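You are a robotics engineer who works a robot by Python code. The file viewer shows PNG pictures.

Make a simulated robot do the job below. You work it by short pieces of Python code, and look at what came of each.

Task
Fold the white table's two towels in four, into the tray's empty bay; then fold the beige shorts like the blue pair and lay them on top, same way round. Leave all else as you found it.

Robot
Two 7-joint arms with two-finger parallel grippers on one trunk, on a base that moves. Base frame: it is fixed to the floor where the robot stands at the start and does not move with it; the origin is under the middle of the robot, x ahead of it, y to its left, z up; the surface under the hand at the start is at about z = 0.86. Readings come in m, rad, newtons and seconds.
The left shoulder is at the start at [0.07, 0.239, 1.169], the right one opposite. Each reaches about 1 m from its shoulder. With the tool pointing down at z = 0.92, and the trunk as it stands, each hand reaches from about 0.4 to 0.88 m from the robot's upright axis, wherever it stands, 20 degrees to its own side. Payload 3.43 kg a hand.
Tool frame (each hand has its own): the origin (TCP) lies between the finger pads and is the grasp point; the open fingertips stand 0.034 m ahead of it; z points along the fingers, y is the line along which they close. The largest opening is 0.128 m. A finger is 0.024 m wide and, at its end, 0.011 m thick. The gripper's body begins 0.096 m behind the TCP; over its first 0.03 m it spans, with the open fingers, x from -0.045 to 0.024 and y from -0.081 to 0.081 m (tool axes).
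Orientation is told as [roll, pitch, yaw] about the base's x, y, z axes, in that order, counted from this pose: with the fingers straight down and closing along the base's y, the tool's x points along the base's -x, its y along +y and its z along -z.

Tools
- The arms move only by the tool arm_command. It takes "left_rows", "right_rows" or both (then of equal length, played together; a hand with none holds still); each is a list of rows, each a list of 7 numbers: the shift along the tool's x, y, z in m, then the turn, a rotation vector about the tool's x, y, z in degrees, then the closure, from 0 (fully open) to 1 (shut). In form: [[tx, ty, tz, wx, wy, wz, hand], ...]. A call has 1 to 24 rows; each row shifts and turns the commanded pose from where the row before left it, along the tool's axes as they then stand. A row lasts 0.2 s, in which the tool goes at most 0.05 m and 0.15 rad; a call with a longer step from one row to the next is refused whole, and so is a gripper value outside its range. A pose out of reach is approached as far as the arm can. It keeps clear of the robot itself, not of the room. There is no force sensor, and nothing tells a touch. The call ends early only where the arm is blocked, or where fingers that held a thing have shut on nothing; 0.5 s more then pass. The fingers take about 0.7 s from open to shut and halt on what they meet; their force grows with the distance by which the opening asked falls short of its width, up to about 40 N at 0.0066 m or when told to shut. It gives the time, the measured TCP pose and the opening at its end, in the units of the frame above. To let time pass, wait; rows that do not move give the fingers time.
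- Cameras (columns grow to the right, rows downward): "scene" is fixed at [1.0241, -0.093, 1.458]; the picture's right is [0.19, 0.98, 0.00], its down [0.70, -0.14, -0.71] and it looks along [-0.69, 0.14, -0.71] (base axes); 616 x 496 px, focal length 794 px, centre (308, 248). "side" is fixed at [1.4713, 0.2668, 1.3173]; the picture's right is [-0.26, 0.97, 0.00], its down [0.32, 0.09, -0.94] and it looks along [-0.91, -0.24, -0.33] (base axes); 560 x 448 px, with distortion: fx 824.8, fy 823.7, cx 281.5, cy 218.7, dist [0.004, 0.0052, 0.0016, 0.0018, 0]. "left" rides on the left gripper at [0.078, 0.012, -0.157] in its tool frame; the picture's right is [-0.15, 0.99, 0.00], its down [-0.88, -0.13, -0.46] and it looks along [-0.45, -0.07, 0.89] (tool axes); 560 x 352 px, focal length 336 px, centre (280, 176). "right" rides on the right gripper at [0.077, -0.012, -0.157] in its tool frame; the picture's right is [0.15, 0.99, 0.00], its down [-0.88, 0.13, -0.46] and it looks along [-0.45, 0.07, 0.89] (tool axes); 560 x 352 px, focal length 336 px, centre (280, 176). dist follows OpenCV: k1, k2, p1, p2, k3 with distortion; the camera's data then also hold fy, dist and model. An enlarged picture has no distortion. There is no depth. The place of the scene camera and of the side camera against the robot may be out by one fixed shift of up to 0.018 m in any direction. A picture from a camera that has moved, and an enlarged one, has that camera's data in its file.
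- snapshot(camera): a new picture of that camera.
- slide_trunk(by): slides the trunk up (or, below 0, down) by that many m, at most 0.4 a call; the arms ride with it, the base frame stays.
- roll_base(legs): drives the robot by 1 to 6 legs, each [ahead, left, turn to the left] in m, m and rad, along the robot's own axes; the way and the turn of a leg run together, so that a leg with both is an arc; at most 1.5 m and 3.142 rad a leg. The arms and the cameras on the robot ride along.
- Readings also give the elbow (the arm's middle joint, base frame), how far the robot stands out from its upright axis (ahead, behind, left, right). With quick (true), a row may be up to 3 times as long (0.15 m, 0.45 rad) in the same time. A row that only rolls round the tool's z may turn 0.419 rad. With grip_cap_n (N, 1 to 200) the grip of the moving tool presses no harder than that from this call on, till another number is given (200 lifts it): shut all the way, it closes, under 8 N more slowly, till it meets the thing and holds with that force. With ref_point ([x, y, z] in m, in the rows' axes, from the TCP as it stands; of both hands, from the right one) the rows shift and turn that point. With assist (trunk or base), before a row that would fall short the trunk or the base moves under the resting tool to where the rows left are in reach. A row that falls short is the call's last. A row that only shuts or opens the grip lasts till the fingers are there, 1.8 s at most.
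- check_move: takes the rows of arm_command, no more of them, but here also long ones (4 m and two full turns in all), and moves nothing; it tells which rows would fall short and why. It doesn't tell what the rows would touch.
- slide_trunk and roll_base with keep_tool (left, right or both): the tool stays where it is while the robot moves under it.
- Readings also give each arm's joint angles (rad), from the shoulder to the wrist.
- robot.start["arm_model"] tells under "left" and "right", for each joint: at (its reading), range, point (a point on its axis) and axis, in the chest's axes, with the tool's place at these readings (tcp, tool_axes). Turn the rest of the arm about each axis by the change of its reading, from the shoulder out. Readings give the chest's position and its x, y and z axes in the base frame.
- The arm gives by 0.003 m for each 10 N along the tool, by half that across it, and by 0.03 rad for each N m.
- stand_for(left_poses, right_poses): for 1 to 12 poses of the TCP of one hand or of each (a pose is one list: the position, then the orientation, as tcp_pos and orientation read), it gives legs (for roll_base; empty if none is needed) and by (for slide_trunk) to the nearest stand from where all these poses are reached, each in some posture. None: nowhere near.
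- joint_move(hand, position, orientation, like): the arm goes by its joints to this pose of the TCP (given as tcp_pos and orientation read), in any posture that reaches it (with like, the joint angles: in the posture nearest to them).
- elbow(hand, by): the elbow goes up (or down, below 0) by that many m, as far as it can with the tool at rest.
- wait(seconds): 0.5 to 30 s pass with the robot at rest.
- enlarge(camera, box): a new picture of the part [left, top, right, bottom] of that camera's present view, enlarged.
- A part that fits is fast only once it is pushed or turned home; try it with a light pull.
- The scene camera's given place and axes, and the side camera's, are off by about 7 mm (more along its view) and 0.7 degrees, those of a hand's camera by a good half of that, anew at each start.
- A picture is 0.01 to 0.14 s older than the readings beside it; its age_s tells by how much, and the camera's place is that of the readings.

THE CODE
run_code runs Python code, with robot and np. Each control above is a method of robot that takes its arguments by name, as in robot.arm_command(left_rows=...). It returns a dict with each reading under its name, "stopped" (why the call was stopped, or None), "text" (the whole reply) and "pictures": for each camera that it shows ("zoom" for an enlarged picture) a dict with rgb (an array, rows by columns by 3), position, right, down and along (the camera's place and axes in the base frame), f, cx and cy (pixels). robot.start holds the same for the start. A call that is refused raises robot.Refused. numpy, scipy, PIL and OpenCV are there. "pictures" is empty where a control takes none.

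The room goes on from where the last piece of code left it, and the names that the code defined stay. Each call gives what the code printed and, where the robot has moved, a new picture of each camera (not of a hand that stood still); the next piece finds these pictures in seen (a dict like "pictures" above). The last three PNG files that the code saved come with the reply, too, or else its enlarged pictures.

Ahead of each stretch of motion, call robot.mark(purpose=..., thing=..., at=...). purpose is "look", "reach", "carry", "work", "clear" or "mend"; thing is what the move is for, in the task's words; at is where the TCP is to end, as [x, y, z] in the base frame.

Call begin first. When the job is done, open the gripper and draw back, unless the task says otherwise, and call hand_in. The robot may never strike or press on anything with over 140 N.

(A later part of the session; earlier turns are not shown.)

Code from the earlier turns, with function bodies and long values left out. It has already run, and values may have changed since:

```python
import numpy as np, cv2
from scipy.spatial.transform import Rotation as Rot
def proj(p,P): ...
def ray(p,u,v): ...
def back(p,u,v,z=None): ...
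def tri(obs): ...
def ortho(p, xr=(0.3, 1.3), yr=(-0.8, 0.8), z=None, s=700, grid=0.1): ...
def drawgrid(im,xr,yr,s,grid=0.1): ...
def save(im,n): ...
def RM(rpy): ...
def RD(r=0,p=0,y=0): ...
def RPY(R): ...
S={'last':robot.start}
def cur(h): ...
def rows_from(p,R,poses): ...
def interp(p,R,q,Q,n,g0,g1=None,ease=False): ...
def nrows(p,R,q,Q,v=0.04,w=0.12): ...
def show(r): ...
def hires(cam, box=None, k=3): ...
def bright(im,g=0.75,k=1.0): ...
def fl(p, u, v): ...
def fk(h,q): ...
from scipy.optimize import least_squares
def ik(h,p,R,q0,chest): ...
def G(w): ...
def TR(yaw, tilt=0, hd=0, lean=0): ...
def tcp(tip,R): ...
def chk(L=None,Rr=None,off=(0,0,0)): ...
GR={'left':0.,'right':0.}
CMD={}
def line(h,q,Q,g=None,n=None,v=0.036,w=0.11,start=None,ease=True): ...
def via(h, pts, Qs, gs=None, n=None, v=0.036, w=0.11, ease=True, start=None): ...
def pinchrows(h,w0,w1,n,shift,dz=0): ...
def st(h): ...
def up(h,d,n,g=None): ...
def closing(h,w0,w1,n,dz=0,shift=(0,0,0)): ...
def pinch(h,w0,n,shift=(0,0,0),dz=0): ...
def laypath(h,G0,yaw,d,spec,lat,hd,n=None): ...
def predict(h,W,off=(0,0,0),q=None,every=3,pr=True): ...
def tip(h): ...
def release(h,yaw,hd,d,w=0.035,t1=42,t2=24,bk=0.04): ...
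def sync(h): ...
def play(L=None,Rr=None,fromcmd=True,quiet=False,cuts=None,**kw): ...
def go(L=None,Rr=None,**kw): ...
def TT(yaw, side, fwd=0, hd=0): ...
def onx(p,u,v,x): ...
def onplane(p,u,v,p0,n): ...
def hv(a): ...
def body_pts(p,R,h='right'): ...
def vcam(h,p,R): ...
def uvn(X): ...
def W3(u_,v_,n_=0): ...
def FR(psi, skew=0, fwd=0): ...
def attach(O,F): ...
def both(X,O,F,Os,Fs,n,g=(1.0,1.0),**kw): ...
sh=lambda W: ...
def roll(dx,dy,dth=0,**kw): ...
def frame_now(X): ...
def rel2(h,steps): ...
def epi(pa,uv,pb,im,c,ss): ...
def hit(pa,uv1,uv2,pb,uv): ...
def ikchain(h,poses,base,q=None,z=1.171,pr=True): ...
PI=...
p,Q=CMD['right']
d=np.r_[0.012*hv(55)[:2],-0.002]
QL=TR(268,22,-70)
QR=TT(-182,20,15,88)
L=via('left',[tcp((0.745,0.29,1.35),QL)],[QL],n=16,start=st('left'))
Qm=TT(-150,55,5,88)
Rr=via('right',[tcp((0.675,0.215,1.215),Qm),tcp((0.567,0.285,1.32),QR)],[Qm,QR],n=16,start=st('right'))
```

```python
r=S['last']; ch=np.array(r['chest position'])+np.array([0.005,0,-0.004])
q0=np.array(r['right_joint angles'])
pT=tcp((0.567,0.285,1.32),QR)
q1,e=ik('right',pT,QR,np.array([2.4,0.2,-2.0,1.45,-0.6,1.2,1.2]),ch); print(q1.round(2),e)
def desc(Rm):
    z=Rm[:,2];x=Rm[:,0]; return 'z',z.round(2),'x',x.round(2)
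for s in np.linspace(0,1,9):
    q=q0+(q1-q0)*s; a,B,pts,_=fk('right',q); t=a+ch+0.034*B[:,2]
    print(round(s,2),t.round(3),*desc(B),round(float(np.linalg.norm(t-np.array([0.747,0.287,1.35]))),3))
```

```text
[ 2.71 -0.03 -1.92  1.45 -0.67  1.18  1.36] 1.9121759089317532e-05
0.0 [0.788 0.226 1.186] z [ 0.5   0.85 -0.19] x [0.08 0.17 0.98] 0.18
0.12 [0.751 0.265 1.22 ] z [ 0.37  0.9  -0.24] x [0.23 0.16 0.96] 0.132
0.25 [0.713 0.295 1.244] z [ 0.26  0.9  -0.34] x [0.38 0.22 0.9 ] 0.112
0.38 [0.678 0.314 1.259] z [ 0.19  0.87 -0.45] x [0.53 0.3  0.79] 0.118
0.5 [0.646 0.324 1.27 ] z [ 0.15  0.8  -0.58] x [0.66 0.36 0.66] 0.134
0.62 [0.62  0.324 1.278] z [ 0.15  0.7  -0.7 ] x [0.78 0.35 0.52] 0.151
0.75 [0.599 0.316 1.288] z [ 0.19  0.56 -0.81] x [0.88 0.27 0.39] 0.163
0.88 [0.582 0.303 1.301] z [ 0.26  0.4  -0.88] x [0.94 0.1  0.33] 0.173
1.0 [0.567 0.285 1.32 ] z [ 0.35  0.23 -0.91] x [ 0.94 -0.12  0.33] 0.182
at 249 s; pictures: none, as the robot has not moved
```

```python
n=18
ss=np.arange(1,n+1)/n; ss=0.7*ss+0.3*(0.5-0.5*np.cos(np.pi*ss))
TP=PI([0,0.33,0.66,1],np.array([tip('right'),(0.715,0.225,1.20),(0.63,0.25,1.25),(0.567,0.285,1.32)]))
Rr=[];qs=[]
for s in ss:
    q=q0+(q1-q0)*s; t=TP(s)
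    # keep the wrist joints of the straight joint path, solve the first four for the tip
    def f(x):
        qq=np.r_[x,q[4:]]; a,B,_,_=fk('right',qq); return np.r_[(a+ch+0.034*B[:,2]-t)*10,0.05*(x-q[:4])]
    x=least_squares(f,q[:4]).x; qq=np.r_[x,q[4:]]; B=fk('right',qq)[1]
    Rr.append((tcp(t,B),B,1.0))
Rr[-1]=(pT,QR,1.0)
L=via('left',[tcp((0.745,0.29,1.35),QL)],[QL],n=n,start=st('left'))
for w in Rr[::3]: print(desc(w[1]))
predict('right',Rr,every=2)
rw=np.array(rows_from(*CMD['right'],Rr)); print(np.linalg.norm(rw[:,3:6],axis=1).round(1))
chk(L,Rr)
```

```text
('z', array([ 0.46,  0.86, -0.21]), 'x', array([0.15, 0.16, 0.98]))
('z', array([ 0.35,  0.88, -0.33]), 'x', array([0.39, 0.18, 0.9 ]))
('z', array([ 0.23,  0.84, -0.5 ]), 'x', array([0.62, 0.26, 0.73]))
('z', array([ 0.16,  0.71, -0.68]), 'x', array([0.79, 0.32, 0.52]))
('z', array([ 0.19,  0.52, -0.83]), 'x', array([0.91, 0.23, 0.36]))
('z', array([ 0.29,  0.33, -0.9 ]), 'x', array([0.95, 0.03, 0.31]))
right 1 q [ 2.05  0.47 -2.02  1.83 -0.13 -0.1  -0.9 ] e 0.0 elbow [ 0.51 -0.3   1.34] wrist [ 0.66 -0.01  1.25]
right 3 q [ 2.14  0.46 -2.08  1.82 -0.03  0.04 -0.8 ] e 0.0 elbow [ 0.5  -0.3   1.37] wrist [ 0.65 -0.01  1.28]
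right 5 q [ 2.27  0.41 -2.17  1.81  0.07  0.2  -0.65] e 0.0 elbow [ 0.47 -0.28  1.42] wrist [ 0.65 -0.01  1.32]
right 7 q [ 2.44  0.32 -2.29  1.78  0.16  0.36 -0.45] e 0.0 elbow [ 0.44 -0.24  1.47] wrist [0.63 0.01 1.36]
right 9 q [ 2.61  0.18 -2.38  1.73  0.22  0.53 -0.23] e 0.0 elbow [ 0.39 -0.19  1.52] wrist [0.61 0.05 1.42]
right 11 q [ 2.77  0.02 -2.46  1.67  0.26  0.69 -0.  ] e 0.0 elbow [ 0.33 -0.12  1.56] wrist [0.58 0.09 1.47]
right 13 q [ 2.91 -0.13 -2.52  1.6   0.29  0.83  0.23] e 0.0 elbow [ 0.27 -0.06  1.57] wrist [0.54 0.14 1.51]
right 15 q [ 2.96 -0.16 -2.42  1.52  0.08  0.93  0.62] e 0.0 elbow [ 0.25 -0.04  1.58] wrist [0.5  0.18 1.54]
right 17 q [ 2.96 -0.18 -2.3   1.44 -0.15  1.03  0.98] e 0.0 elbow [ 0.25 -0.03  1.57] wrist [0.47 0.22 1.57]
[3.6 4.7 5.1 5.4 5.6 5.9 6.  5.9 5.8 5.8 5.9 6.1 6.1 6.  5.9 5.7 5.4 5.1]
every row is in reach
at 249 s; pictures: scene, side
```

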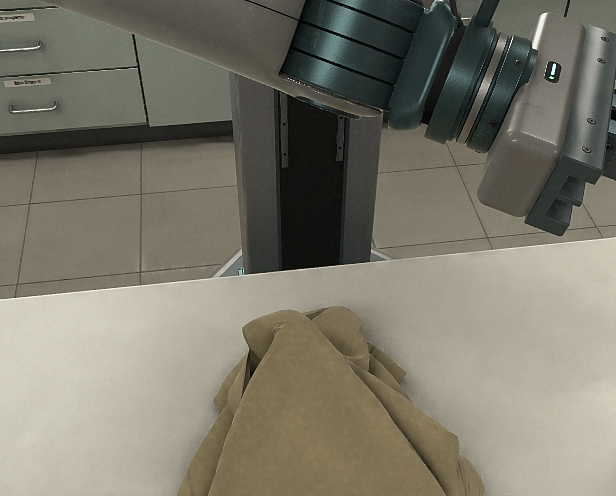

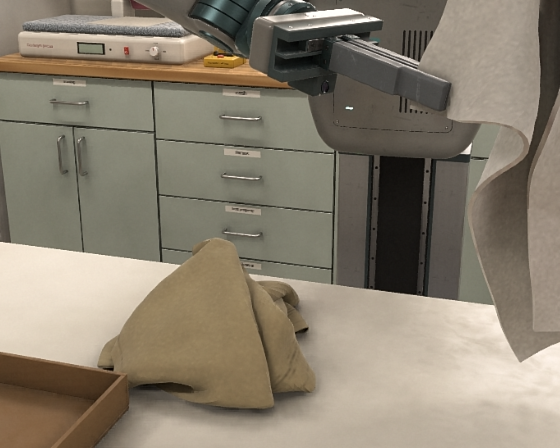

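```python
robot.mark(purpose='mend',thing='white towel',at=[float(v) for v in Rr[-1][0]])
r=go(L,Rr)
```

```text
t 253.3 stopped None
left [0.7349, 0.3058, 1.3806] [  7.2 -20.4 -95.4] w 0.0054 q [2.443, 0.424, -2.119, 0.972, -0.576, 1.662, 2.007] el [0.418, 0.499, 1.469]
right [0.5581, 0.2756, 1.3498] [-16.1  19.6 172. ] w 0.0027 q [2.962, -0.169, -2.307, 1.464, -0.164, 1.011, 0.997] el [0.246, -0.036, 1.579]
base [0.0827, 0.1048, 0.005] chest [0.0833, 0.1083, 1.1712]
left err mm [-5.7  3.8 -0.9] deg [ 0.   1.3 -2.3]
right err mm [ 3.  -1.5 -1.1] deg [ 0.1 -0.3 -0.6]
at 254 s; pictures: scene, right, left, side
```

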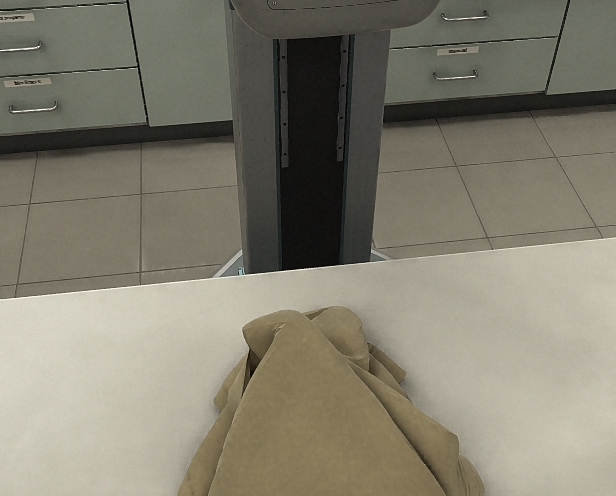

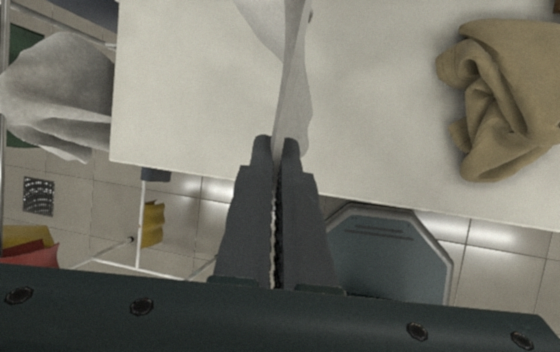

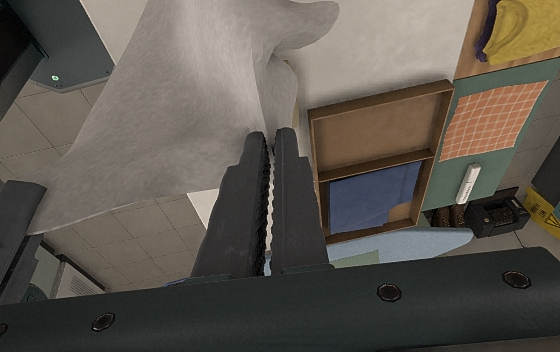

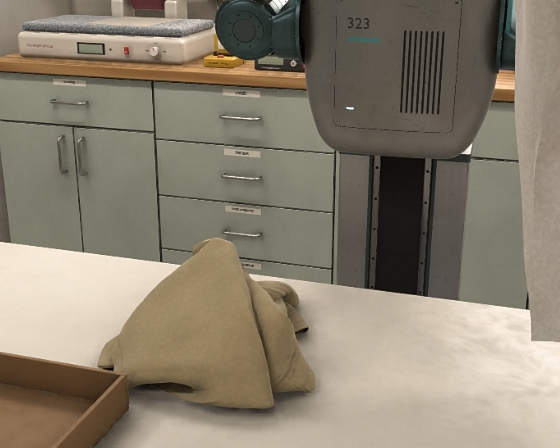

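```python
ex=hv(-2); ey=hv(88)
def laypts(y,z,D=0.171):
    pr=np.array([0.541,0.18,0])+(y-0.18)*ey; pr[2]=z
    return pr,pr+D*ex
spec=[(0.72,1.325,0.025,TT(-182,20,18,88),TR(268,20,-50)),
      (0.665,1.27,0.025,TT(-182,18,20,88),TR(268,18,-50)),
      (0.55,1.14,0.022,TT(-182,16,26,88),TR(268,16,-60)),
      (0.40,0.995,0.016,TT(-182,14,34,88),TR(268,13,-75)),
      (0.27,0.91,0.006,TT(-182,12,40,88),TR(268,8,-92)),
      (0.185,0.879,-0.006,TT(-182,12,44,88),TR(268,0,-92))]
PL=[];PR=[]
for y,z,dz,Qr,Ql in spec:
    pr,pl=laypts(y,z); PR.append(tcp(pr,Qr)); PL.append(tcp(pl+[0,0,dz]-0.004*ey,Ql))
off=np.array([0.0,0.265,0])
sL=(CMD['left'][0]+off,CMD['left'][1],1.0); sR=(CMD['right'][0]+off,CMD['right'][1],1.0)
L1=via('left',PL[:1],[spec[0][4]],n=6,start=sL); R1=via('right',PR[:1],[spec[0][3]],n=6,start=sR)
L2=via('left',PL[1:],[s[4] for s in spec[1:]],n=24,start=L1[-1]); R2=via('right',PR[1:],[s[3] for s in spec[1:]],n=24,start=R1[-1])
print([round(float(np.linalg.norm((a[0]+0.034*a[1][:,2])-(b[0]+0.034*b[1][:,2]))),3) for a,b in zip(L1+L2,R1+R2)])
predict('left',L1+L2,off=off,every=6);predict('right',R1+R2,off=off,every=6)
chk((L1+L2)[1::2],(R1+R2)[1::2],off=off)
p=seen['scene']
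print([back(p,u,v,0.87).round(2).tolist() for u,v in[(365,330),(405,378),(460,440),(485,490)]])
print(body_pts(*R2[-1][:2]).round(3))
```

```text
[0.179, 0.178, 0.177, 0.175, 0.174, 0.173, 0.173, 0.173, 0.173, 0.173, 0.172, 0.172, 0.172, 0.172, 0.172, 0.172, 0.172, 0.172, 0.172, 0.172, 0.172, 0.172, 0.172, 0.171, 0.171, 0.171, 0.171, 0.171, 0.171, 0.171]
left 5 q [ 2.54  0.63 -2.2   1.04 -0.74  1.67  1.88] e 0.0 elbow [0.37 0.84 1.46] wrist [0.67 0.78 1.6 ]
left 11 q [ 2.48  0.61 -2.23  1.44 -0.77  1.36  2.14] e 0.0 elbow [0.39 0.84 1.45] wrist [0.68 0.67 1.49]
left 17 q [ 2.3   0.41 -2.25  1.63 -0.81  1.03  2.38] e 0.0 elbow [0.47 0.76 1.42] wrist [0.7  0.53 1.34]
left 23 q [ 2.08  0.05 -2.26  1.46 -0.82  0.91  2.54] e 0.0 elbow [0.54 0.61 1.36] wrist [0.71 0.36 1.21]
left 29 q [ 1.87 -0.37 -2.3   0.96 -0.79  1.13  2.57] e 0.0 elbow [0.53 0.43 1.26] wrist [0.71 0.18 1.14]
right 5 q [ 2.48 -0.39 -1.59  0.91 -0.97  1.42  1.47] e 0.01 elbow [0.39 0.33 1.47] wrist [0.46 0.64 1.57]
right 11 q [ 2.39 -0.03 -1.68  1.64 -1.11  1.06  1.77] e 0.0 elbow [0.45 0.18 1.48] wrist [0.47 0.52 1.45]
right 17 q [ 2.25  0.29 -1.92  2.21 -1.6   0.71  2.13] e 0.0 elbow [0.48 0.04 1.42] wrist [0.48 0.35 1.29]
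right 23 q [ 1.98  0.76 -2.15  2.46 -2.1   0.58  2.07] e 0.0 elbow [ 0.46 -0.14  1.28] wrist [0.48 0.17 1.15]
right 29 q [ 2.08  1.16 -2.56  2.35 -1.59  0.29  1.1 ] e 0.0 elbow [ 0.33 -0.25  1.24] wrist [0.48 0.   1.07]
right hand would fall short: row 3 (row 3: the arm would meet the robot's body; short by 0.043 m and 0.0 rad; another posture of the arm reaches the last pose; with assist the robot looks for a place from which the rows are in reach)
[[0.57, 0.05, 0.87], [0.63, 0.07, 0.87], [0.7, 0.1, 0.87], [0.75, 0.11, 0.87]]
[[ 0.469  0.164  1.02 ]
 [ 0.462  0.144  1.041]
 [ 0.465  0.047  0.907]
 [ 0.458  0.027  0.929]
 [ 0.536  0.152  1.03 ]
 [ 0.53   0.131  1.051]
 [ 0.532  0.035  0.918]
 [ 0.525  0.015  0.939]
 [ 0.56   0.086  1.038]
 [ 0.551  0.059  1.066]
 [ 0.558  0.029  0.983]
 [ 0.549  0.002  1.011]
 [ 0.599  0.079  1.044]
 [ 0.59   0.052  1.072]
 [ 0.597  0.021  0.989]
 [ 0.588 -0.005  1.017]]
at 258 s; pictures: scene, side
```

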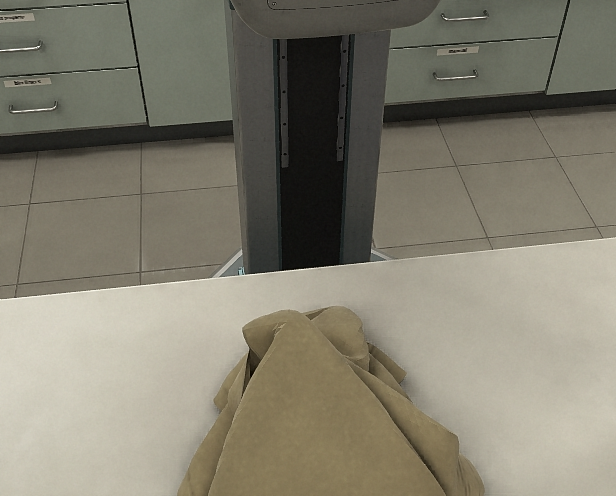

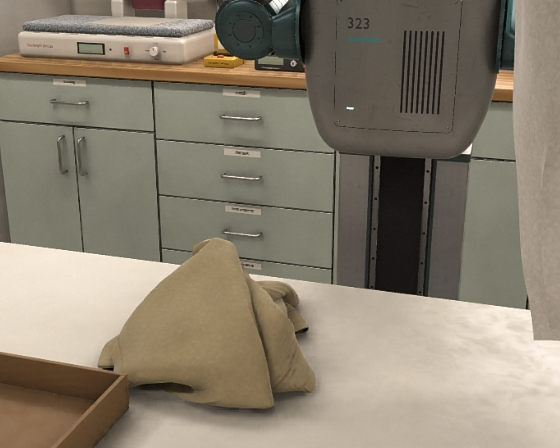

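```python
spec=[(0.71,1.325,0.025,TT(-182,15,30,88),TR(268,20,-50)),
      (0.66,1.27,0.025,TT(-182,15,30,88),TR(268,18,-50)),
      (0.55,1.14,0.022,TT(-182,14,31,88),TR(268,17,-60)),
      (0.405,0.995,0.016,TT(-182,12,33,88),TR(268,16,-75)),
      (0.28,0.91,0.006,TT(-182,10,35,88),TR(268,15,-92)),
      (0.198,0.878,-0.004,TT(-182,10,37,88),TR(268,14,-92))]
PL=[];PR=[]
for y,z,dz,Qr,Ql in spec:
    pr,pl=laypts(y,z); PR.append(tcp(pr,Qr)); PL.append(tcp(pl+[0,0,dz]-0.004*ey,Ql))
def plan(off):
    sL=(CMD['left'][0]+off,CMD['left'][1],1.0); sR=(CMD['right'][0]+off,CMD['right'][1],1.0)
    L1=via('left',PL[:1],[spec[0][4]],n=5,start=sL); R1=via('right',PR[:1],[spec[0][3]],n=5,start=sR)
    L2=via('left',PL[1:],[s[4] for s in spec[1:]],n=24,start=L1[-1]); R2=via('right',PR[1:],[s[3] for s in spec[1:]],n=24,start=R1[-1])
    return L1,R1,L2,R2
off=np.array([-0.01,0.29,0]); L1,R1,L2,R2=plan(off)
predict('left',L1+L2,off=off,every=5);predict('right',R1+R2,off=off,every=5)
chk((L1+L2)[::2],(R1+R2)[::2],off=off)
print(body_pts(*R2[-1][:2]).round(3)[[2,3,6,7]])
```

```text
left 4 q [ 2.52  0.58 -2.19  1.05 -0.73  1.64  1.92] e 0.0 elbow [0.37 0.85 1.46] wrist [0.67 0.77 1.6 ]
left 9 q [ 2.48  0.57 -2.21  1.36 -0.74  1.4   2.12] e 0.0 elbow [0.39 0.85 1.45] wrist [0.68 0.68 1.51]
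left 14 q [ 2.35  0.46 -2.23  1.57 -0.78  1.11  2.3 ] e 0.0 elbow [0.44 0.81 1.43] wrist [0.69 0.58 1.39]
left 19 q [ 2.17  0.24 -2.25  1.57 -0.81  0.89  2.45] e 0.0 elbow [0.5  0.71 1.39] wrist [0.7  0.47 1.27]
left 24 q [ 1.97 -0.03 -2.23  1.33 -0.78  0.87  2.5 ] e 0.0 elbow [0.54 0.6  1.32] wrist [0.72 0.34 1.18]
left 28 q [ 1.86 -0.23 -2.23  1.09 -0.77  0.91  2.52] e 0.0 elbow [0.54 0.51 1.27] wrist [0.71 0.25 1.14]
right 4 q [ 2.81 -0.29 -2.21  1.23 -0.05  0.92  1.06] e 0.0 elbow [0.29 0.3  1.54] wrist [0.49 0.58 1.55]
right 9 q [ 2.82 -0.13 -2.25  1.68 -0.09  0.59  1.  ] e 0.0 elbow [0.29 0.24 1.56] wrist [0.48 0.5  1.46]
right 14 q [ 2.73  0.01 -2.37  2.09 -0.18  0.22  0.91] e 0.0 elbow [0.33 0.18 1.55] wrist [0.48 0.39 1.34]
right 19 q [ 2.3   0.45 -2.28  2.35 -1.85  0.41  2.14] e 0.0 elbow [ 0.45 -0.01  1.42] wrist [0.49 0.27 1.22]
right 24 q [ 2.21  0.75 -2.56  2.39 -1.98  0.3   1.84] e 0.0 elbow [ 0.42 -0.12  1.34] wrist [0.49 0.13 1.13]
right 28 q [ 2.13  1.09 -2.56  2.32 -1.54  0.4   1.11] e 0.0 elbow [ 0.34 -0.21  1.26] wrist [0.49 0.04 1.09]
every row is in reach
[[0.47  0.063 0.925]
 [0.464 0.046 0.949]
 [0.538 0.054 0.935]
 [0.532 0.036 0.958]]
at 259 s; pictures: scene, side
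```

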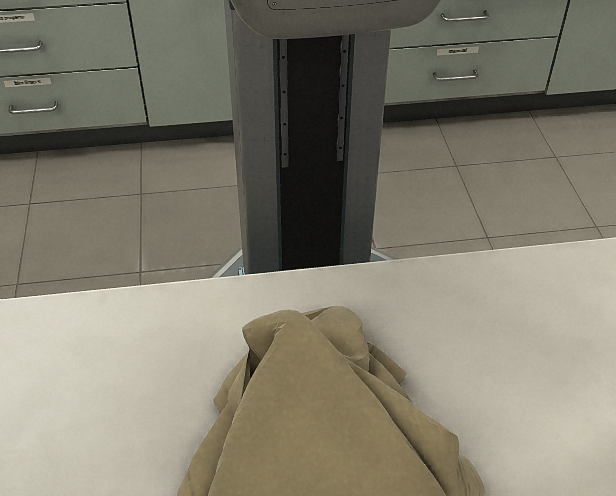

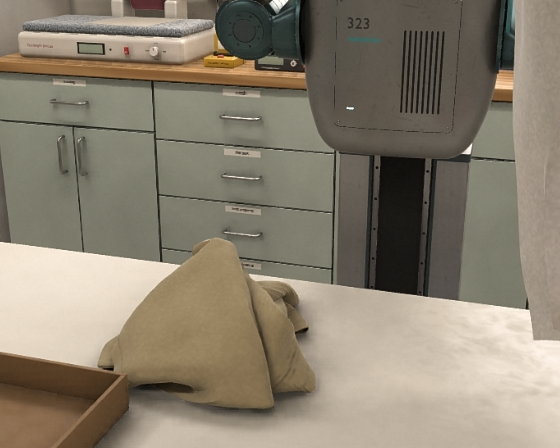

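```python
robot.mark(purpose='mend',thing='white towel',at=[float(v) for v in PR[-1]])
r=roll(-0.025,0.285)
if not r['stopped']:
    L1,R1,L2,R2=plan(np.zeros(3))
    chk((L1+L2)[::2],(R1+R2)[::2])
```

```text
t 260.7 stopped None
left [0.7107, 0.5875, 1.3809] [  7.1 -20.2 -95.3] w 0.0054 q [2.443, 0.421, -2.117, 0.97, -0.576, 1.663, 2.007] el [0.394, 0.783, 1.469]
right [0.534, 0.5575, 1.3505] [-16.3  19.7 172.1] w 0.0027 q [2.962, -0.168, -2.307, 1.464, -0.168, 1.011, 0.998] el [0.223, 0.248, 1.579]
base [0.0512, 0.3953, 0.008] chest [0.0594, 0.3901, 1.171]
every row is in reach
at 262 s; pictures: scene, right, left, side
```

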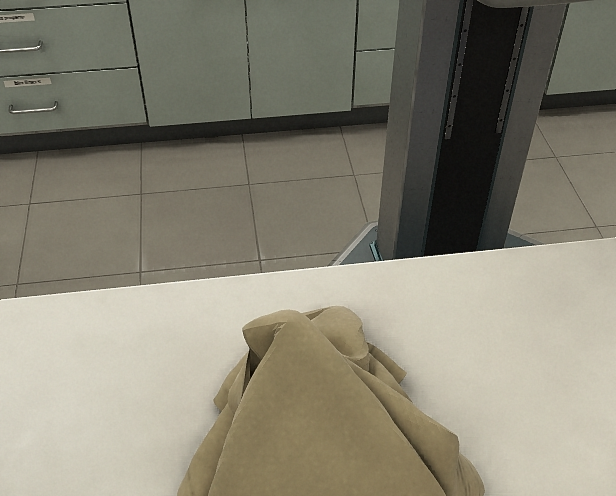

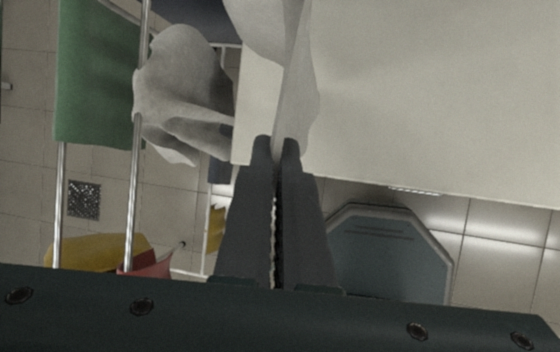

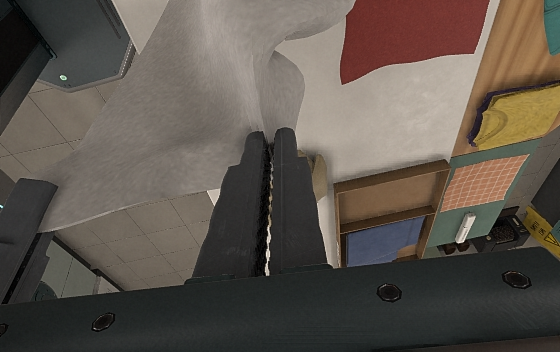

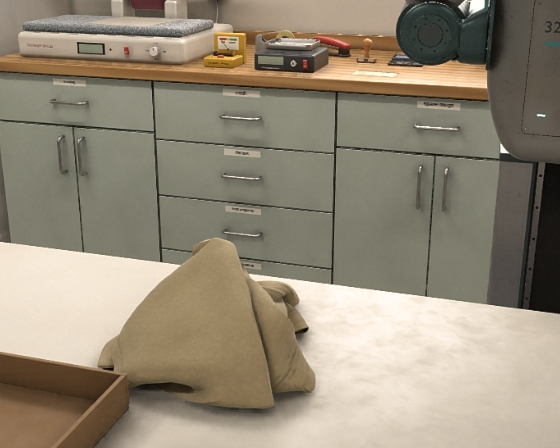

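```python
spec[0]=(0.672,)+(1.315,)+spec[0][2:]; spec[1]=(0.635,1.26)+spec[1][2:]; spec[2]=(0.535,1.135)+spec[2][2:]
PL=[];PR=[]
for y,z,dz,Qr,Ql in spec:
    pr,pl=laypts(y,z); PR.append(tcp(pr,Qr)); PL.append(tcp(pl+[0,0,dz]-0.004*ey,Ql))
L1,R1,L2,R2=plan(np.zeros(3))
r=go(L1+L2,R1+R2,cuts=[0,5,29])
```

```text
t 274.6 stopped None
left [0.6811, 0.2028, 0.9116] [ -1.4 -14.3 -93.8] w 0.0045 q [1.878, -0.197, -2.211, 1.173, -0.773, 0.902, 2.506] el [0.526, 0.526, 1.279]
right [0.5369, 0.179, 0.9036] [-37.3   8.2 171.6] w 0.0027 q [2.103, 1.056, -2.527, 2.293, 1.573, -0.386, -1.991] el [0.341, -0.209, 1.264]
base [0.0511, 0.3958, 0.01] chest [0.059, 0.3899, 1.1714]
left err mm [-31.6   6.6   4.6] deg [-0.3  1.3 -2.1]
right err mm [ 1.9  0.9 -1.1] deg [-0.2 -0.2 -0.4]
at 275 s; pictures: scene, right, left, side
```

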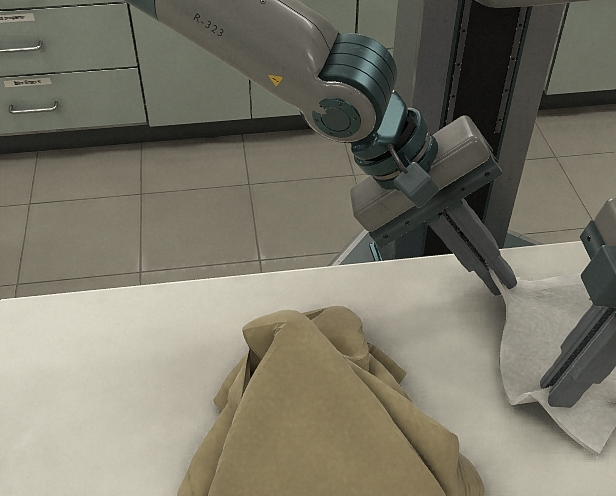

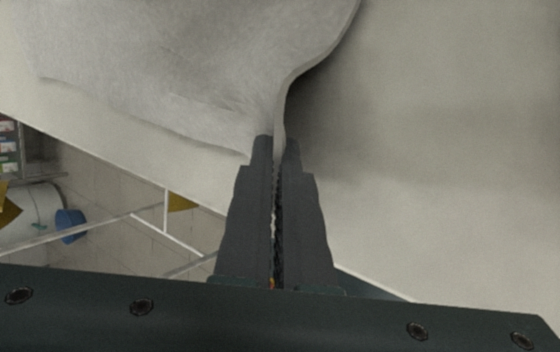

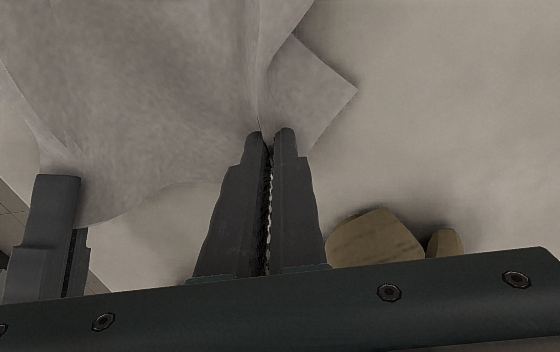

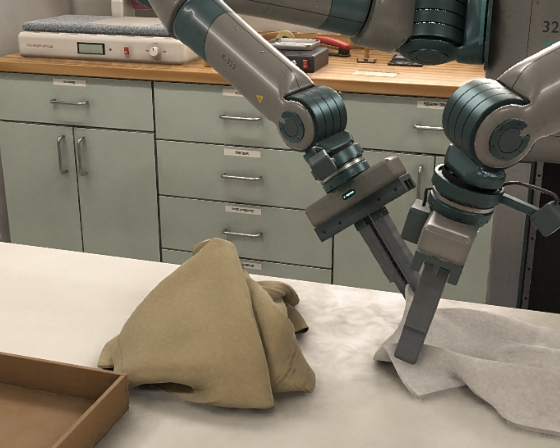

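```python
sync('left'); GR['left']=1.0
print(tri([(seen['left'],358,90),(seen['scene'],601,455),(seen['side'],420,400)]))
print(back(seen['left'],358,90,0.864),back(seen['scene'],601,455,0.864),back(seen['side'],420,400,0.864))
print(tip('left'),tip('right'))
a=robot.enlarge(camera='side',box=[360,280,560,440])['pictures']['zoom']
a=robot.enlarge(camera='scene',box=[416,250,616,470])['pictures']['zoom']
```

```text
(array([0.7314474 , 0.2142529 , 0.86517024]), [0.0008050949060861305, 0.0004735912329170378, 0.0006646673941565518])
[0.73189479 0.21444498 0.864     ] [0.73096487 0.21432545 0.864     ] [0.72834119 0.21381178 0.864     ]
[0.67972954 0.19446309 0.87866646] [0.54162819 0.19798903 0.878     ]
at 275 s; pictures: 663_zoom.png, 664_zoom.png
```

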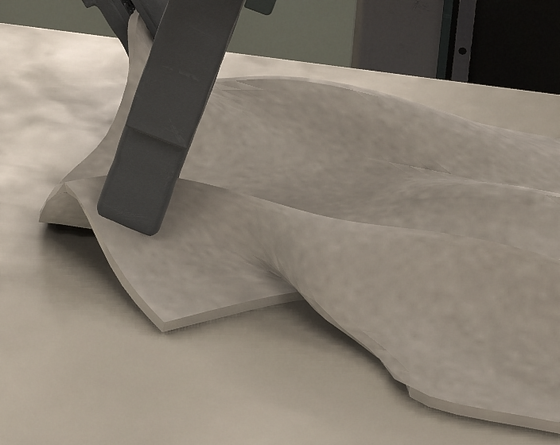

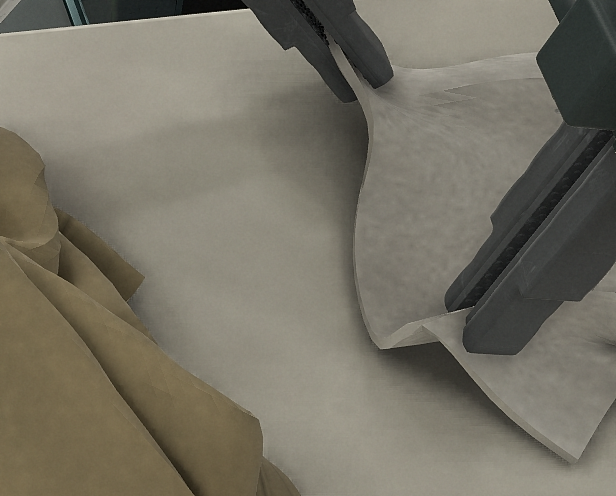

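```python
Q=TR(246,14,-112)
t1=np.array([0.724,0.186,0.876])
La=via('left',[tcp(t1,Q)],[Q],n=5,start=st('left'))
dy=Q[:,1]
t2=np.array([0.724,0.186,0.8655])
Lb=[(tcp(t2,Q),Q,1.0)]+[(tcp(t2+dy*(w-0.005)/2,Q),Q,G(w)) for w in(0.016,0.027,0.038,0.048)]
Lb+=[Lb[-1]]
chk(La+Lb)
robot.mark(purpose='mend',thing='white towel',at=[float(v) for v in Lb[-1][0]])
r=go(La+Lb)
```

```text
every row is in reach
t 277.2 stopped None
left [0.7445, 0.1834, 0.8993] [  -0.3  -13.9 -114.2] w 0.0483 q [1.642, -0.36, -2.086, 0.532, -0.829, 1.283, 1.902] el [0.516, 0.458, 1.183]
right [0.5374, 0.179, 0.9037] [-37.4   8.2 171.6] w 0.0027 q [2.103, 1.056, -2.525, 2.292, 1.576, -0.384, -1.993] el [0.341, -0.209, 1.264]
base [0.0511, 0.3958, 0.01] chest [0.0584, 0.3895, 1.1708]
left err mm [-2.2 -1.5  0.6] deg [ 0.4  0.7 -0.3]
at 277 s; pictures: scene, left, side
```

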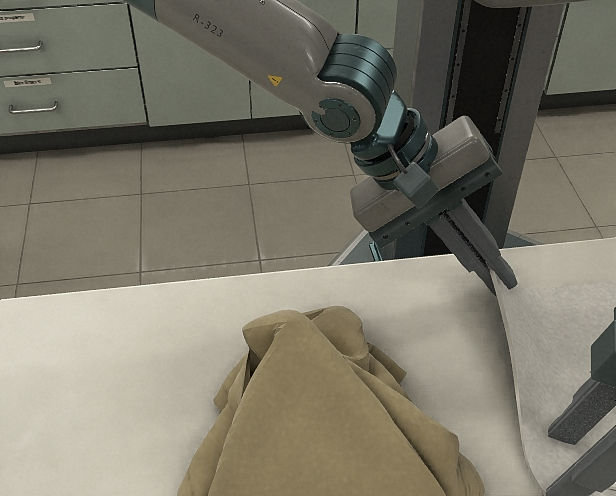

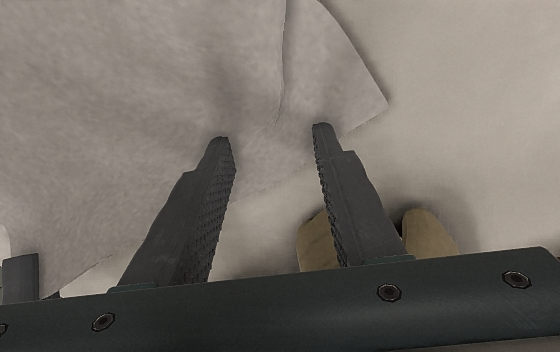

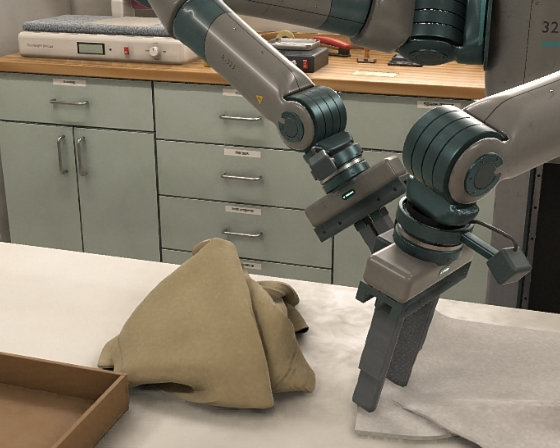

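```python
a=robot.enlarge(camera='side',box=[340,310,560,448])['pictures']['zoom']
save(a['rgb'],'a.png')
save(ortho(seen['left'],(0.5,0.9),(0.08,0.48),z=0.864,s=1500,grid=0.05),'o.png')
print(back(seen['left'],389,107,0.864),back(seen['side'],357,432,0.864))
```

```text
[0.80800596 0.16410095 0.864     ] [0.8008859  0.16182755 0.864     ]
at 277 s; pictures: a.png, o.png
```

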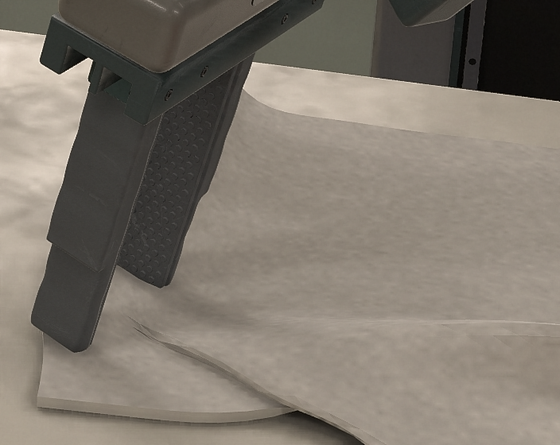

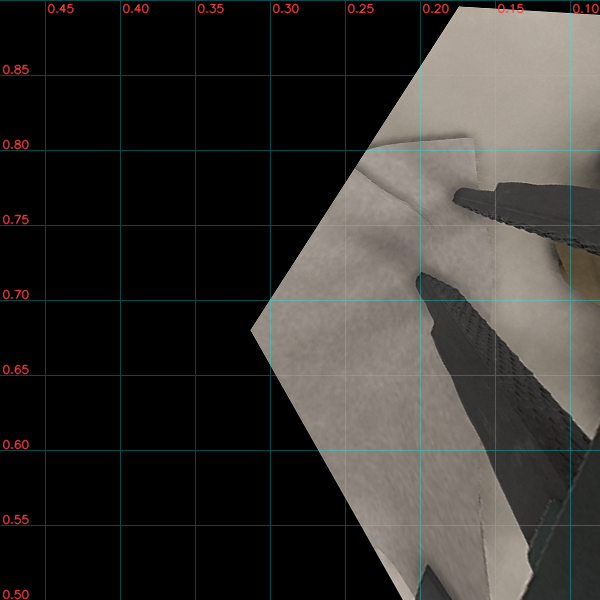

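```python
p0,Q0=CMD['left']; near=tip('left')-Q0[:,1]*(0.024+0.005)
Lc=[]
for i,w in enumerate((0.056,0.064,0.072,0.076)):
    a=-10*(i+1)/4; Q=TR(246+a,14,-112+a)
    Lc.append((tcp(near+Q[:,1]*(w/2+0.005)-[0,0,0.0005],Q),Q,G(w)))
Lc+=[Lc[-1]]
chk(Lc); r=go(Lc)
a=robot.enlarge(camera='side',box=[340,310,560,448])['pictures']['zoom']
save(a['rgb'],'a.png')
```

```text
left hand would fall short: row 3 (row 3: joint 2 at its end (1 is at the shoulder); short by 0.006 m and 0.052 rad; no clear posture reaches the last pose from here; it does with the base 0.1 m ahead and 0.0 to the left; it does with the tool turned by [0.105, -0.506, 0.087] rad about the base axes; with assist the robot looks for a place from which the rows are in reach)
['left hand out of reach, approached as far as the arm can: row 2 (row 2: joint 2 at its end (1 is at the shoulder); short by 0.003 m and 0.035 rad)']
t 278.1 stopped None
left [0.7486, 0.1785, 0.8994] [-1.000e-01 -1.370e+01 -1.175e+02] w 0.0642 q [1.548, -0.405, -1.785, 0.37, -1.152, 1.414, 1.819] el [0.506, 0.437, 1.156]
right [0.5375, 0.1789, 0.9039] [-37.4   8.3 171.6] w 0.0027 q [2.101, 1.056, -2.525, 2.292, 1.574, -0.384, -1.991] el [0.341, -0.209, 1.264]
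base [0.0511, 0.3958, 0.01] chest [0.0584, 0.3894, 1.1711]
left err mm [-8.6  6.5  1.1] deg [0.6 0.4 6.4]
at 278 s; pictures: scene, left, side, a.png
```

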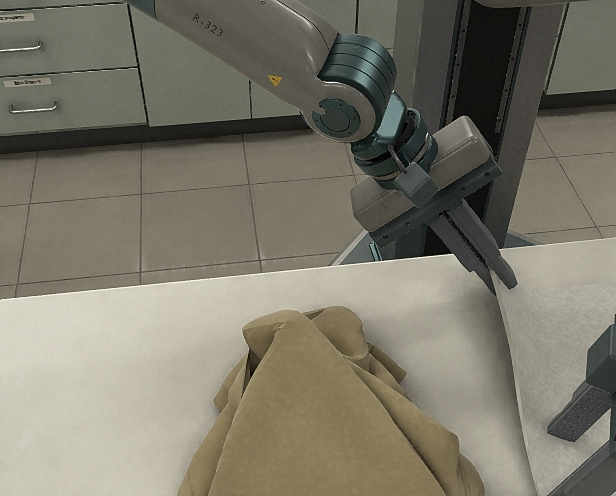

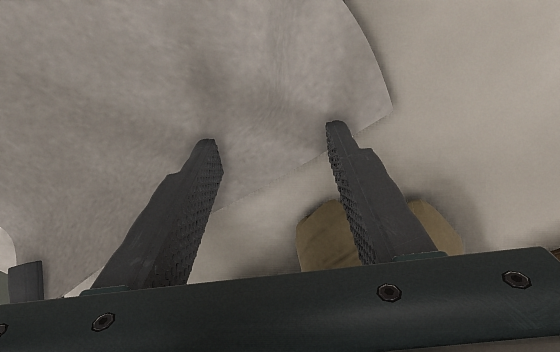

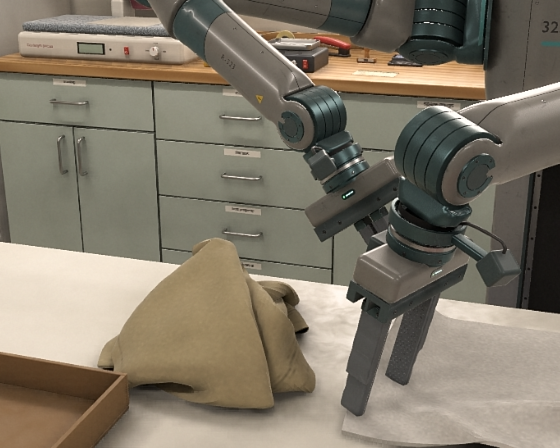

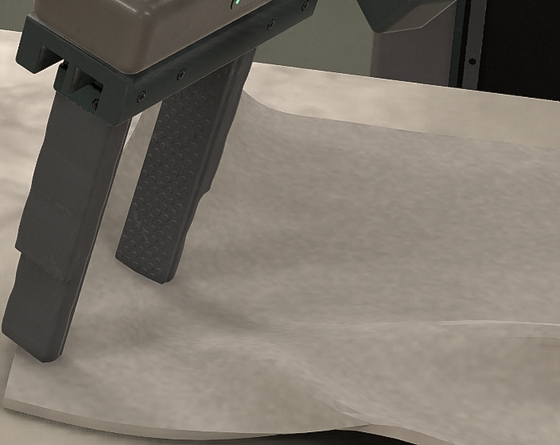

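```python
sync('left')
def chest(): return np.array(S['last']['chest position'])+np.array([0.005,0,-0.004])
def ikW(h,p,Q,q0):
    A=np.array(S['last']['chest axes']).T; A=Rot.from_euler('z',np.arctan2(A[1,0],A[0,0])).as_matrix()
    return ik(h,A.T@(np.array(p)-chest()),A.T@Q,np.array(q0,float),np.zeros(3))
def fkW(h,q):
    A=np.array(S['last']['chest axes']).T; A=Rot.from_euler('z',np.arctan2(A[1,0],A[0,0])).as_matrix()
    a,B,pts,_=fk(h,q); return A@a+chest(),A@B,pts@A.T+chest()
def jpath(h,W0,q0,tips,QT,like,n,g1):
    # rows whose wrist joints go straight from q0 to the posture near like, tip along the given points
    t0=W0[0]+0.034*W0[1][:,2]; pT=tcp(tips[-1],QT); q1,e=ikW(h,pT,QT,like)
    TP=PI(np.linspace(0,1,len(tips)+1),np.array([t0]+list(tips))); out=[]
    ss=np.arange(1,n+1)/n; ss=0.7*ss+0.3*(0.5-0.5*np.cos(np.pi*ss))
    for s in ss:
        q=q0+(q1-q0)*s; t=TP(s)
        def f(x):
            a,B,_=fkW(h,np.r_[x,q[4:]]); return np.r_[(a+0.034*B[:,2]-t)*10,0.05*(x-q[:4])]
        x=least_squares(f,q[:4]).x; B=fkW(h,np.r_[x,q[4:]])[1]; out.append((tcp(t,B),B,W0[2]+(g1-W0[2])*s))
    out[-1]=(pT,QT,g1); return out,q1
p,Q=CMD['right']; z=Q[:,2]
Ra=[(p+[0,0,0.003],Q,G(0.016)),(p+[0,0,0.007]-0.003*z,Q,G(0.028)),(p+[0,0,0.007]-0.018*z-0.004*ey,Q,G(0.028)),(p+[0,0,0.006]-0.04*z-0.008*ey,Q,G(0.028))]
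qa,e=ikW('right',Ra[-1][0],Q,S['last']['right_joint angles'])
QRp=TR(-92,0)
Rb,q1=jpath('right',Ra[-1],qa,[(0.60,0.165,0.97),(0.675,0.19,1.01)],QRp,[1.9,0.5,-1.7,1.7,-0.7,1.2,-0.3],16,G(0.10))
print(q1.round(2))
for w in Rb[::3]: print(desc(w[1]))
QLp=TR(268,10,0)
pl,Ql=CMD['left']
La=via('left',[pl+[-0.004,0.004,0.035],tcp((0.72,0.36,1.02),TR(258,10,-60)),tcp((0.69,0.60,1.05),QLp)],[Ql,TR(258,10,-60),QLp],[GR['left'],G(0.08),G(0.10)],n=20,start=st('left'))
predict('right',Ra+Rb,every=2);predict('left',La,every=5)
rw=np.array(rows_from(*CMD['right'],Ra+Rb)); print(np.linalg.norm(rw[:,3:6],axis=1).round(1))
chk(La,Ra+Rb)
```

```text
[ 2.04  0.62 -1.98  1.7  -1.21  1.41 -0.55]
('z', array([ 0.29,  0.62, -0.73]), 'x', array([ 0.96, -0.2 ,  0.21]))
('z', array([ 0.52,  0.72, -0.46]), 'x', array([ 0.84, -0.37,  0.39]))
('z', array([ 0.48,  0.84, -0.25]), 'x', array([ 0.76, -0.25,  0.6 ]))
('z', array([ 0.14,  0.9 , -0.42]), 'x', array([0.58, 0.27, 0.77]))
('z', array([-0.09,  0.52, -0.85]), 'x', array([0.26, 0.83, 0.49]))
('z', array([ 0.,  0., -1.]), 'x', array([0.03, 1.  , 0.  ]))
right 1 q [ 2.12  1.06 -2.51  2.29  1.66 -0.41 -2.06] e 0.0 elbow [ 0.33 -0.21  1.26] wrist [0.49 0.04 1.1 ]
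right 3 q [ 2.2   1.19 -2.48  2.3   1.82 -0.56 -2.22] e 0.0 elbow [ 0.29 -0.24  1.25] wrist [0.48 0.01 1.13]
right 5 q [ 2.17  1.33 -2.5   2.37  1.51 -0.37 -2.05] e 0.0 elbow [ 0.24 -0.26  1.21] wrist [ 0.44 -0.01  1.1 ]
right 7 q [ 2.    1.43 -2.41  2.37  1.18 -0.15 -1.88] e 0.0 elbow [ 0.21 -0.27  1.18] wrist [ 0.42 -0.03  1.06]
right 9 q [ 2.05  1.38 -2.56  2.28  0.88  0.15 -1.76] e 0.0 elbow [ 0.23 -0.27  1.19] wrist [ 0.44 -0.05  1.04]
right 11 q [ 2.05  1.28 -2.56  2.08  0.42  0.44 -1.49] e 0.0 elbow [ 0.27 -0.25  1.21] wrist [ 0.5  -0.07  1.04]
right 13 q [ 2.13  1.08 -2.56  1.87  0.05  0.7  -1.31] e 0.0 elbow [ 0.33 -0.22  1.26] wrist [ 0.58 -0.07  1.1 ]
right 15 q [ 2.23  0.82 -2.56  1.72 -0.26  0.9  -1.16] e 0.0 elbow [ 0.38 -0.15  1.33] wrist [ 0.66 -0.01  1.19]
right 17 q [ 2.31  0.57 -2.56  1.67 -0.54  0.99 -1.  ] e 0.0 elbow [ 0.42 -0.07  1.4 ] wrist [0.68 0.09 1.26]
right 19 q [ 2.36  0.37 -2.56  1.7  -0.79  1.02 -0.82] e 0.0 elbow [0.43 0.01 1.44] wrist [0.68 0.19 1.28]
left 4 q [ 1.74 -0.14 -1.78  0.9  -1.15  1.36  2.18] e 0.0 elbow [0.54 0.54 1.23] wrist [0.75 0.27 1.22]
left 9 q [ 1.92  0.21 -1.82  1.41 -1.21  1.29  2.49] e 0.0 elbow [0.53 0.69 1.31] wrist [0.7  0.39 1.28]
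left 14 q [ 2.03  0.46 -1.88  1.65 -1.26  1.33  2.58] e 0.0 elbow [0.49 0.79 1.34] wrist [0.67 0.51 1.31]
left 19 q [ 2.1   0.67 -1.94  1.78 -1.32  1.38  2.58] e 0.0 elbow [0.44 0.87 1.34] wrist [0.64 0.6  1.32]
[ 0.   0.   0.   0.   7.   7.6  7.3  6.5  6.2  6.8  8.2  9.9 11.7 13.2
 14.1 14.2 13.6 12.6 11.4 10.1]
every row is in reach
at 278 s; pictures: scene, side
```

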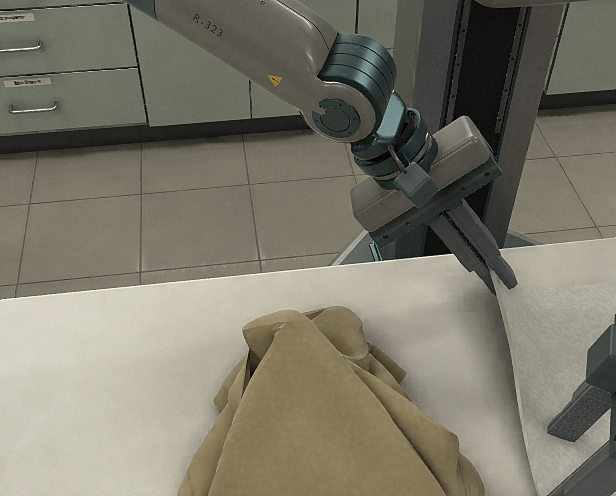

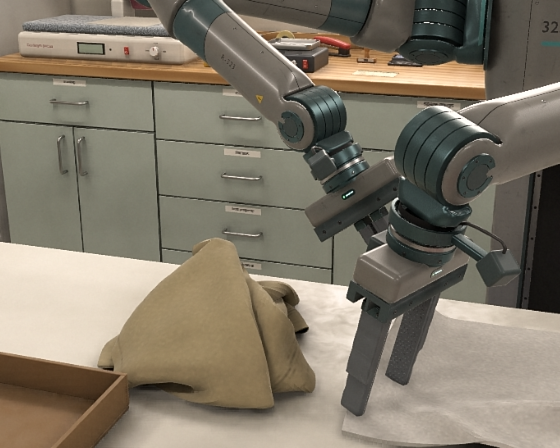

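```python
def jpath2(h,W0,q0,tips,QT,like,n,g1,k5,k6):
    t0=W0[0]+0.034*W0[1][:,2]; pT=tcp(tips[-1],QT); q1,e=ikW(h,pT,QT,like)
    TP=PI(np.linspace(0,1,len(tips)+1),np.array([t0]+list(tips))); out=[]
    f5=PI([0]+[k[0] for k in k5]+[1],[q0[4]]+[k[1] for k in k5]+[q1[4]]); f6=PI([0]+[k[0] for k in k6]+[1],[q0[5]]+[k[1] for k in k6]+[q1[5]])
    for s in np.arange(1,n+1)/n:
        q=q0+(q1-q0)*s; t=TP(s); sm=q[4]+q[6]; q[4]=f5(s); q[5]=f6(s); q[6]=sm-q[4]
        def f(x):
            a,B,_=fkW(h,np.r_[x,q[4:]]); return np.r_[(a+0.034*B[:,2]-t)*10,0.05*(x-q[:4])]
        x=least_squares(f,q[:4]).x; B=fkW(h,np.r_[x,q[4:]])[1]; out.append((tcp(t,B),B,W0[2]+(g1-W0[2])*s))
    out[-1]=(pT,QT,g1); return out,q1
Rb,q1=jpath2('right',Ra[-1],qa,[(0.565,0.175,1.0),(0.625,0.19,1.04),(0.675,0.19,1.02)],QRp,[1.9,0.5,-1.7,1.7,-0.7,1.2,-0.3],20,G(0.10),[(0.2,1.2),(0.55,-0.6)],[(0.2,0.0),(0.35,0.22),(0.55,0.4)])
for w in Rb[::3]: print(desc(w[1]))
La=via('left',[pl+[-0.004,0.004,0.035],tcp((0.72,0.36,1.02),TR(258,10,-60)),tcp((0.69,0.60,1.05),QLp)],[Ql,TR(258,10,-60),QLp],[GR['left'],G(0.08),G(0.10)],n=20,start=st('left'))
La+=[La[-1]]*4
predict('right',Ra+Rb,every=2)
rw=np.array(rows_from(*CMD['right'],Ra+Rb)); print(np.linalg.norm(rw[:,3:6],axis=1).round(1))
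print(min(body_pts(*w[:2])[:,2].min() for w in Rb[3:]))
chk(La,Ra+Rb)
```

```text
('z', array([ 0.35,  0.69, -0.64]), 'x', array([ 0.94, -0.28,  0.21]))
('z', array([ 0.56,  0.77, -0.3 ]), 'x', array([ 0.82, -0.46,  0.34]))
('z', array([ 0.49,  0.85, -0.2 ]), 'x', array([ 0.78, -0.32,  0.54]))
('z', array([ 0.37,  0.85, -0.36]), 'x', array([0.66, 0.03, 0.75]))
('z', array([ 0.29,  0.77, -0.57]), 'x', array([0.48, 0.4 , 0.78]))
('z', array([ 0.2 ,  0.52, -0.83]), 'x', array([0.28, 0.78, 0.56]))
('z', array([ 0.08,  0.13, -0.99]), 'x', array([0.09, 0.99, 0.14]))
right 1 q [ 2.12  1.06 -2.51  2.29  1.66 -0.41 -2.06] e 0.0 elbow [ 0.33 -0.21  1.26] wrist [0.49 0.04 1.1 ]
right 3 q [ 2.2   1.19 -2.48  2.3   1.82 -0.56 -2.22] e 0.0 elbow [ 0.29 -0.24  1.25] wrist [0.48 0.01 1.13]
right 5 q [ 2.14  1.44 -2.51  2.4   1.54 -0.23 -2.08] e 0.0 elbow [ 0.2  -0.27  1.19] wrist [ 0.42 -0.03  1.08]
right 7 q [ 1.94  1.5  -2.38  2.4   1.31 -0.   -1.99] e 0.001 elbow [ 0.19 -0.28  1.16] wrist [ 0.4  -0.04  1.05]
right 9 q [ 2.1   1.46 -2.56  2.34  0.83  0.18 -1.64] e 0.0 elbow [ 0.2  -0.27  1.18] wrist [ 0.42 -0.05  1.05]
right 11 q [ 2.17  1.38 -2.56  2.25  0.27  0.28 -1.21] e 0.0 elbow [ 0.22 -0.27  1.2 ] wrist [ 0.46 -0.06  1.08]
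right 13 q [ 2.28  1.28 -2.56  2.19 -0.15  0.32 -0.92] e 0.0 elbow [ 0.25 -0.26  1.24] wrist [ 0.49 -0.05  1.12]
right 15 q [ 2.35  1.15 -2.56  2.13 -0.37  0.39 -0.82] e 0.0 elbow [ 0.28 -0.23  1.28] wrist [ 0.53 -0.03  1.17]
right 17 q [ 2.41  1.   -2.56  2.05 -0.56  0.5  -0.75] e 0.0 elbow [ 0.31 -0.2   1.33] wrist [ 0.56 -0.    1.22]
right 19 q [ 2.45  0.81 -2.56  1.97 -0.71  0.63 -0.71] e 0.0 elbow [ 0.35 -0.15  1.39] wrist [0.59 0.05 1.26]
right 21 q [ 2.44  0.59 -2.55  1.87 -0.79  0.8  -0.73] e 0.0 elbow [ 0.38 -0.07  1.43] wrist [0.63 0.12 1.29]
right 23 q [ 2.36  0.38 -2.54  1.69 -0.79  1.05 -0.82] e 0.0 elbow [0.43 0.01 1.44] wrist [0.68 0.19 1.29]
[ 0.   0.   0.   0.  13.9 11.   7.5  5.7  5.1  5.6  6.7  7.9  8.4  8.4
  8.   8.   8.4  8.9  9.4  9.9 10.   9.9  9.7  9.4]
0.9245544424036958
every row is in reach
at 278 s; pictures: scene, side
```

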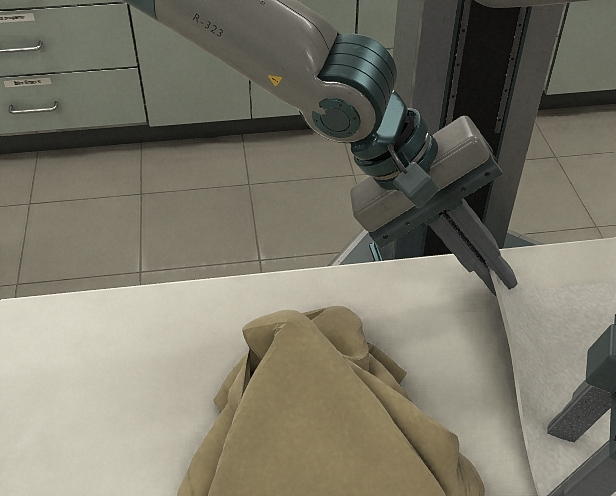

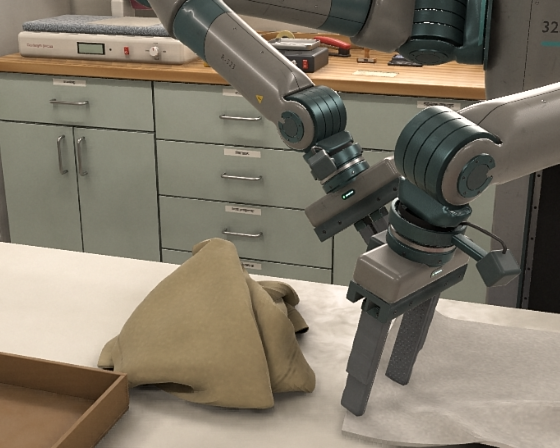

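```python
QRp=TR(-272,8,0); Qm=TR(-215,16,70)
Rb=via('right',[tcp((0.57,0.16,0.97),Qm),tcp((0.675,0.17,1.03),QRp)],[Qm,QRp],[G(0.05),G(0.10)],n=16,start=Ra[-1])
La=via('left',[pl+[-0.004,0.004,0.035],tcp((0.72,0.36,1.02),TR(258,10,-60)),tcp((0.69,0.60,1.05),QLp)],[Ql,TR(258,10,-60),QLp],[GR['left'],G(0.08),G(0.10)],n=20,start=st('left'))
predict('right',Ra+Rb,every=4)
rw=np.array(rows_from(*CMD['right'],Ra+Rb)); print(np.linalg.norm(rw[:,3:6],axis=1).round(1))
chk(La,Ra+Rb)
robot.mark(purpose='reach',thing='white towel',at=[float(v) for v in Rb[-1][0]])
r=go(La,Ra+Rb)
```

```text
right 3 q [ 2.2   1.19 -2.48  2.3   1.82 -0.56 -2.22] e 0.0 elbow [ 0.29 -0.24  1.25] wrist [0.48 0.01 1.13]
right 7 q [ 2.35  0.99 -2.5   2.27  1.84 -0.7  -1.76] e 0.0 elbow [ 0.33 -0.2   1.33] wrist [0.51 0.05 1.19]
right 11 q [ 2.42  0.76 -2.51  2.13  2.   -0.82 -1.38] e 0.0 elbow [ 0.36 -0.13  1.39] wrist [0.55 0.1  1.24]
right 15 q [ 2.47  0.58 -2.55  2.    2.1  -0.85 -0.98] e 0.0 elbow [ 0.38 -0.07  1.44] wrist [0.59 0.14 1.28]
right 19 q [ 2.44  0.45 -2.56  1.82  2.19 -0.93 -0.71] e 0.0 elbow [ 0.4  -0.02  1.45] wrist [0.64 0.17 1.3 ]
[0.  0.  0.  0.  4.4 4.9 5.4 5.9 6.3 6.6 6.5 6.9 6.9 6.8 6.6 6.3 5.9 5.4
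 4.9 4.4]
every row is in reach
t 283.4 stopped None
left [0.6853, 0.6026, 1.0749] [ 10.4   0.  -92.1] w 0.0984 q [2.126, 0.651, -2.0, 1.794, -1.318, 1.314, 2.573] el [0.433, 0.871, 1.349]
right [0.6713, 0.1699, 1.0628] [-8.3 -0.3 87.3] w 0.0999 q [2.227, 0.658, -2.171, 1.841, 1.897, -1.223, -0.508] el [0.423, -0.085, 1.374]
base [0.0511, 0.3958, 0.01] chest [0.0604, 0.3913, 1.1711]
left err mm [ 1.2  2.6 -8.6] deg [-0.4 -0.4 -0.1]
right err mm [ 1.  -0.1 -0.9] deg [-0.  -0.3 -0.7]
at 283 s; pictures: scene, right, left, side
```

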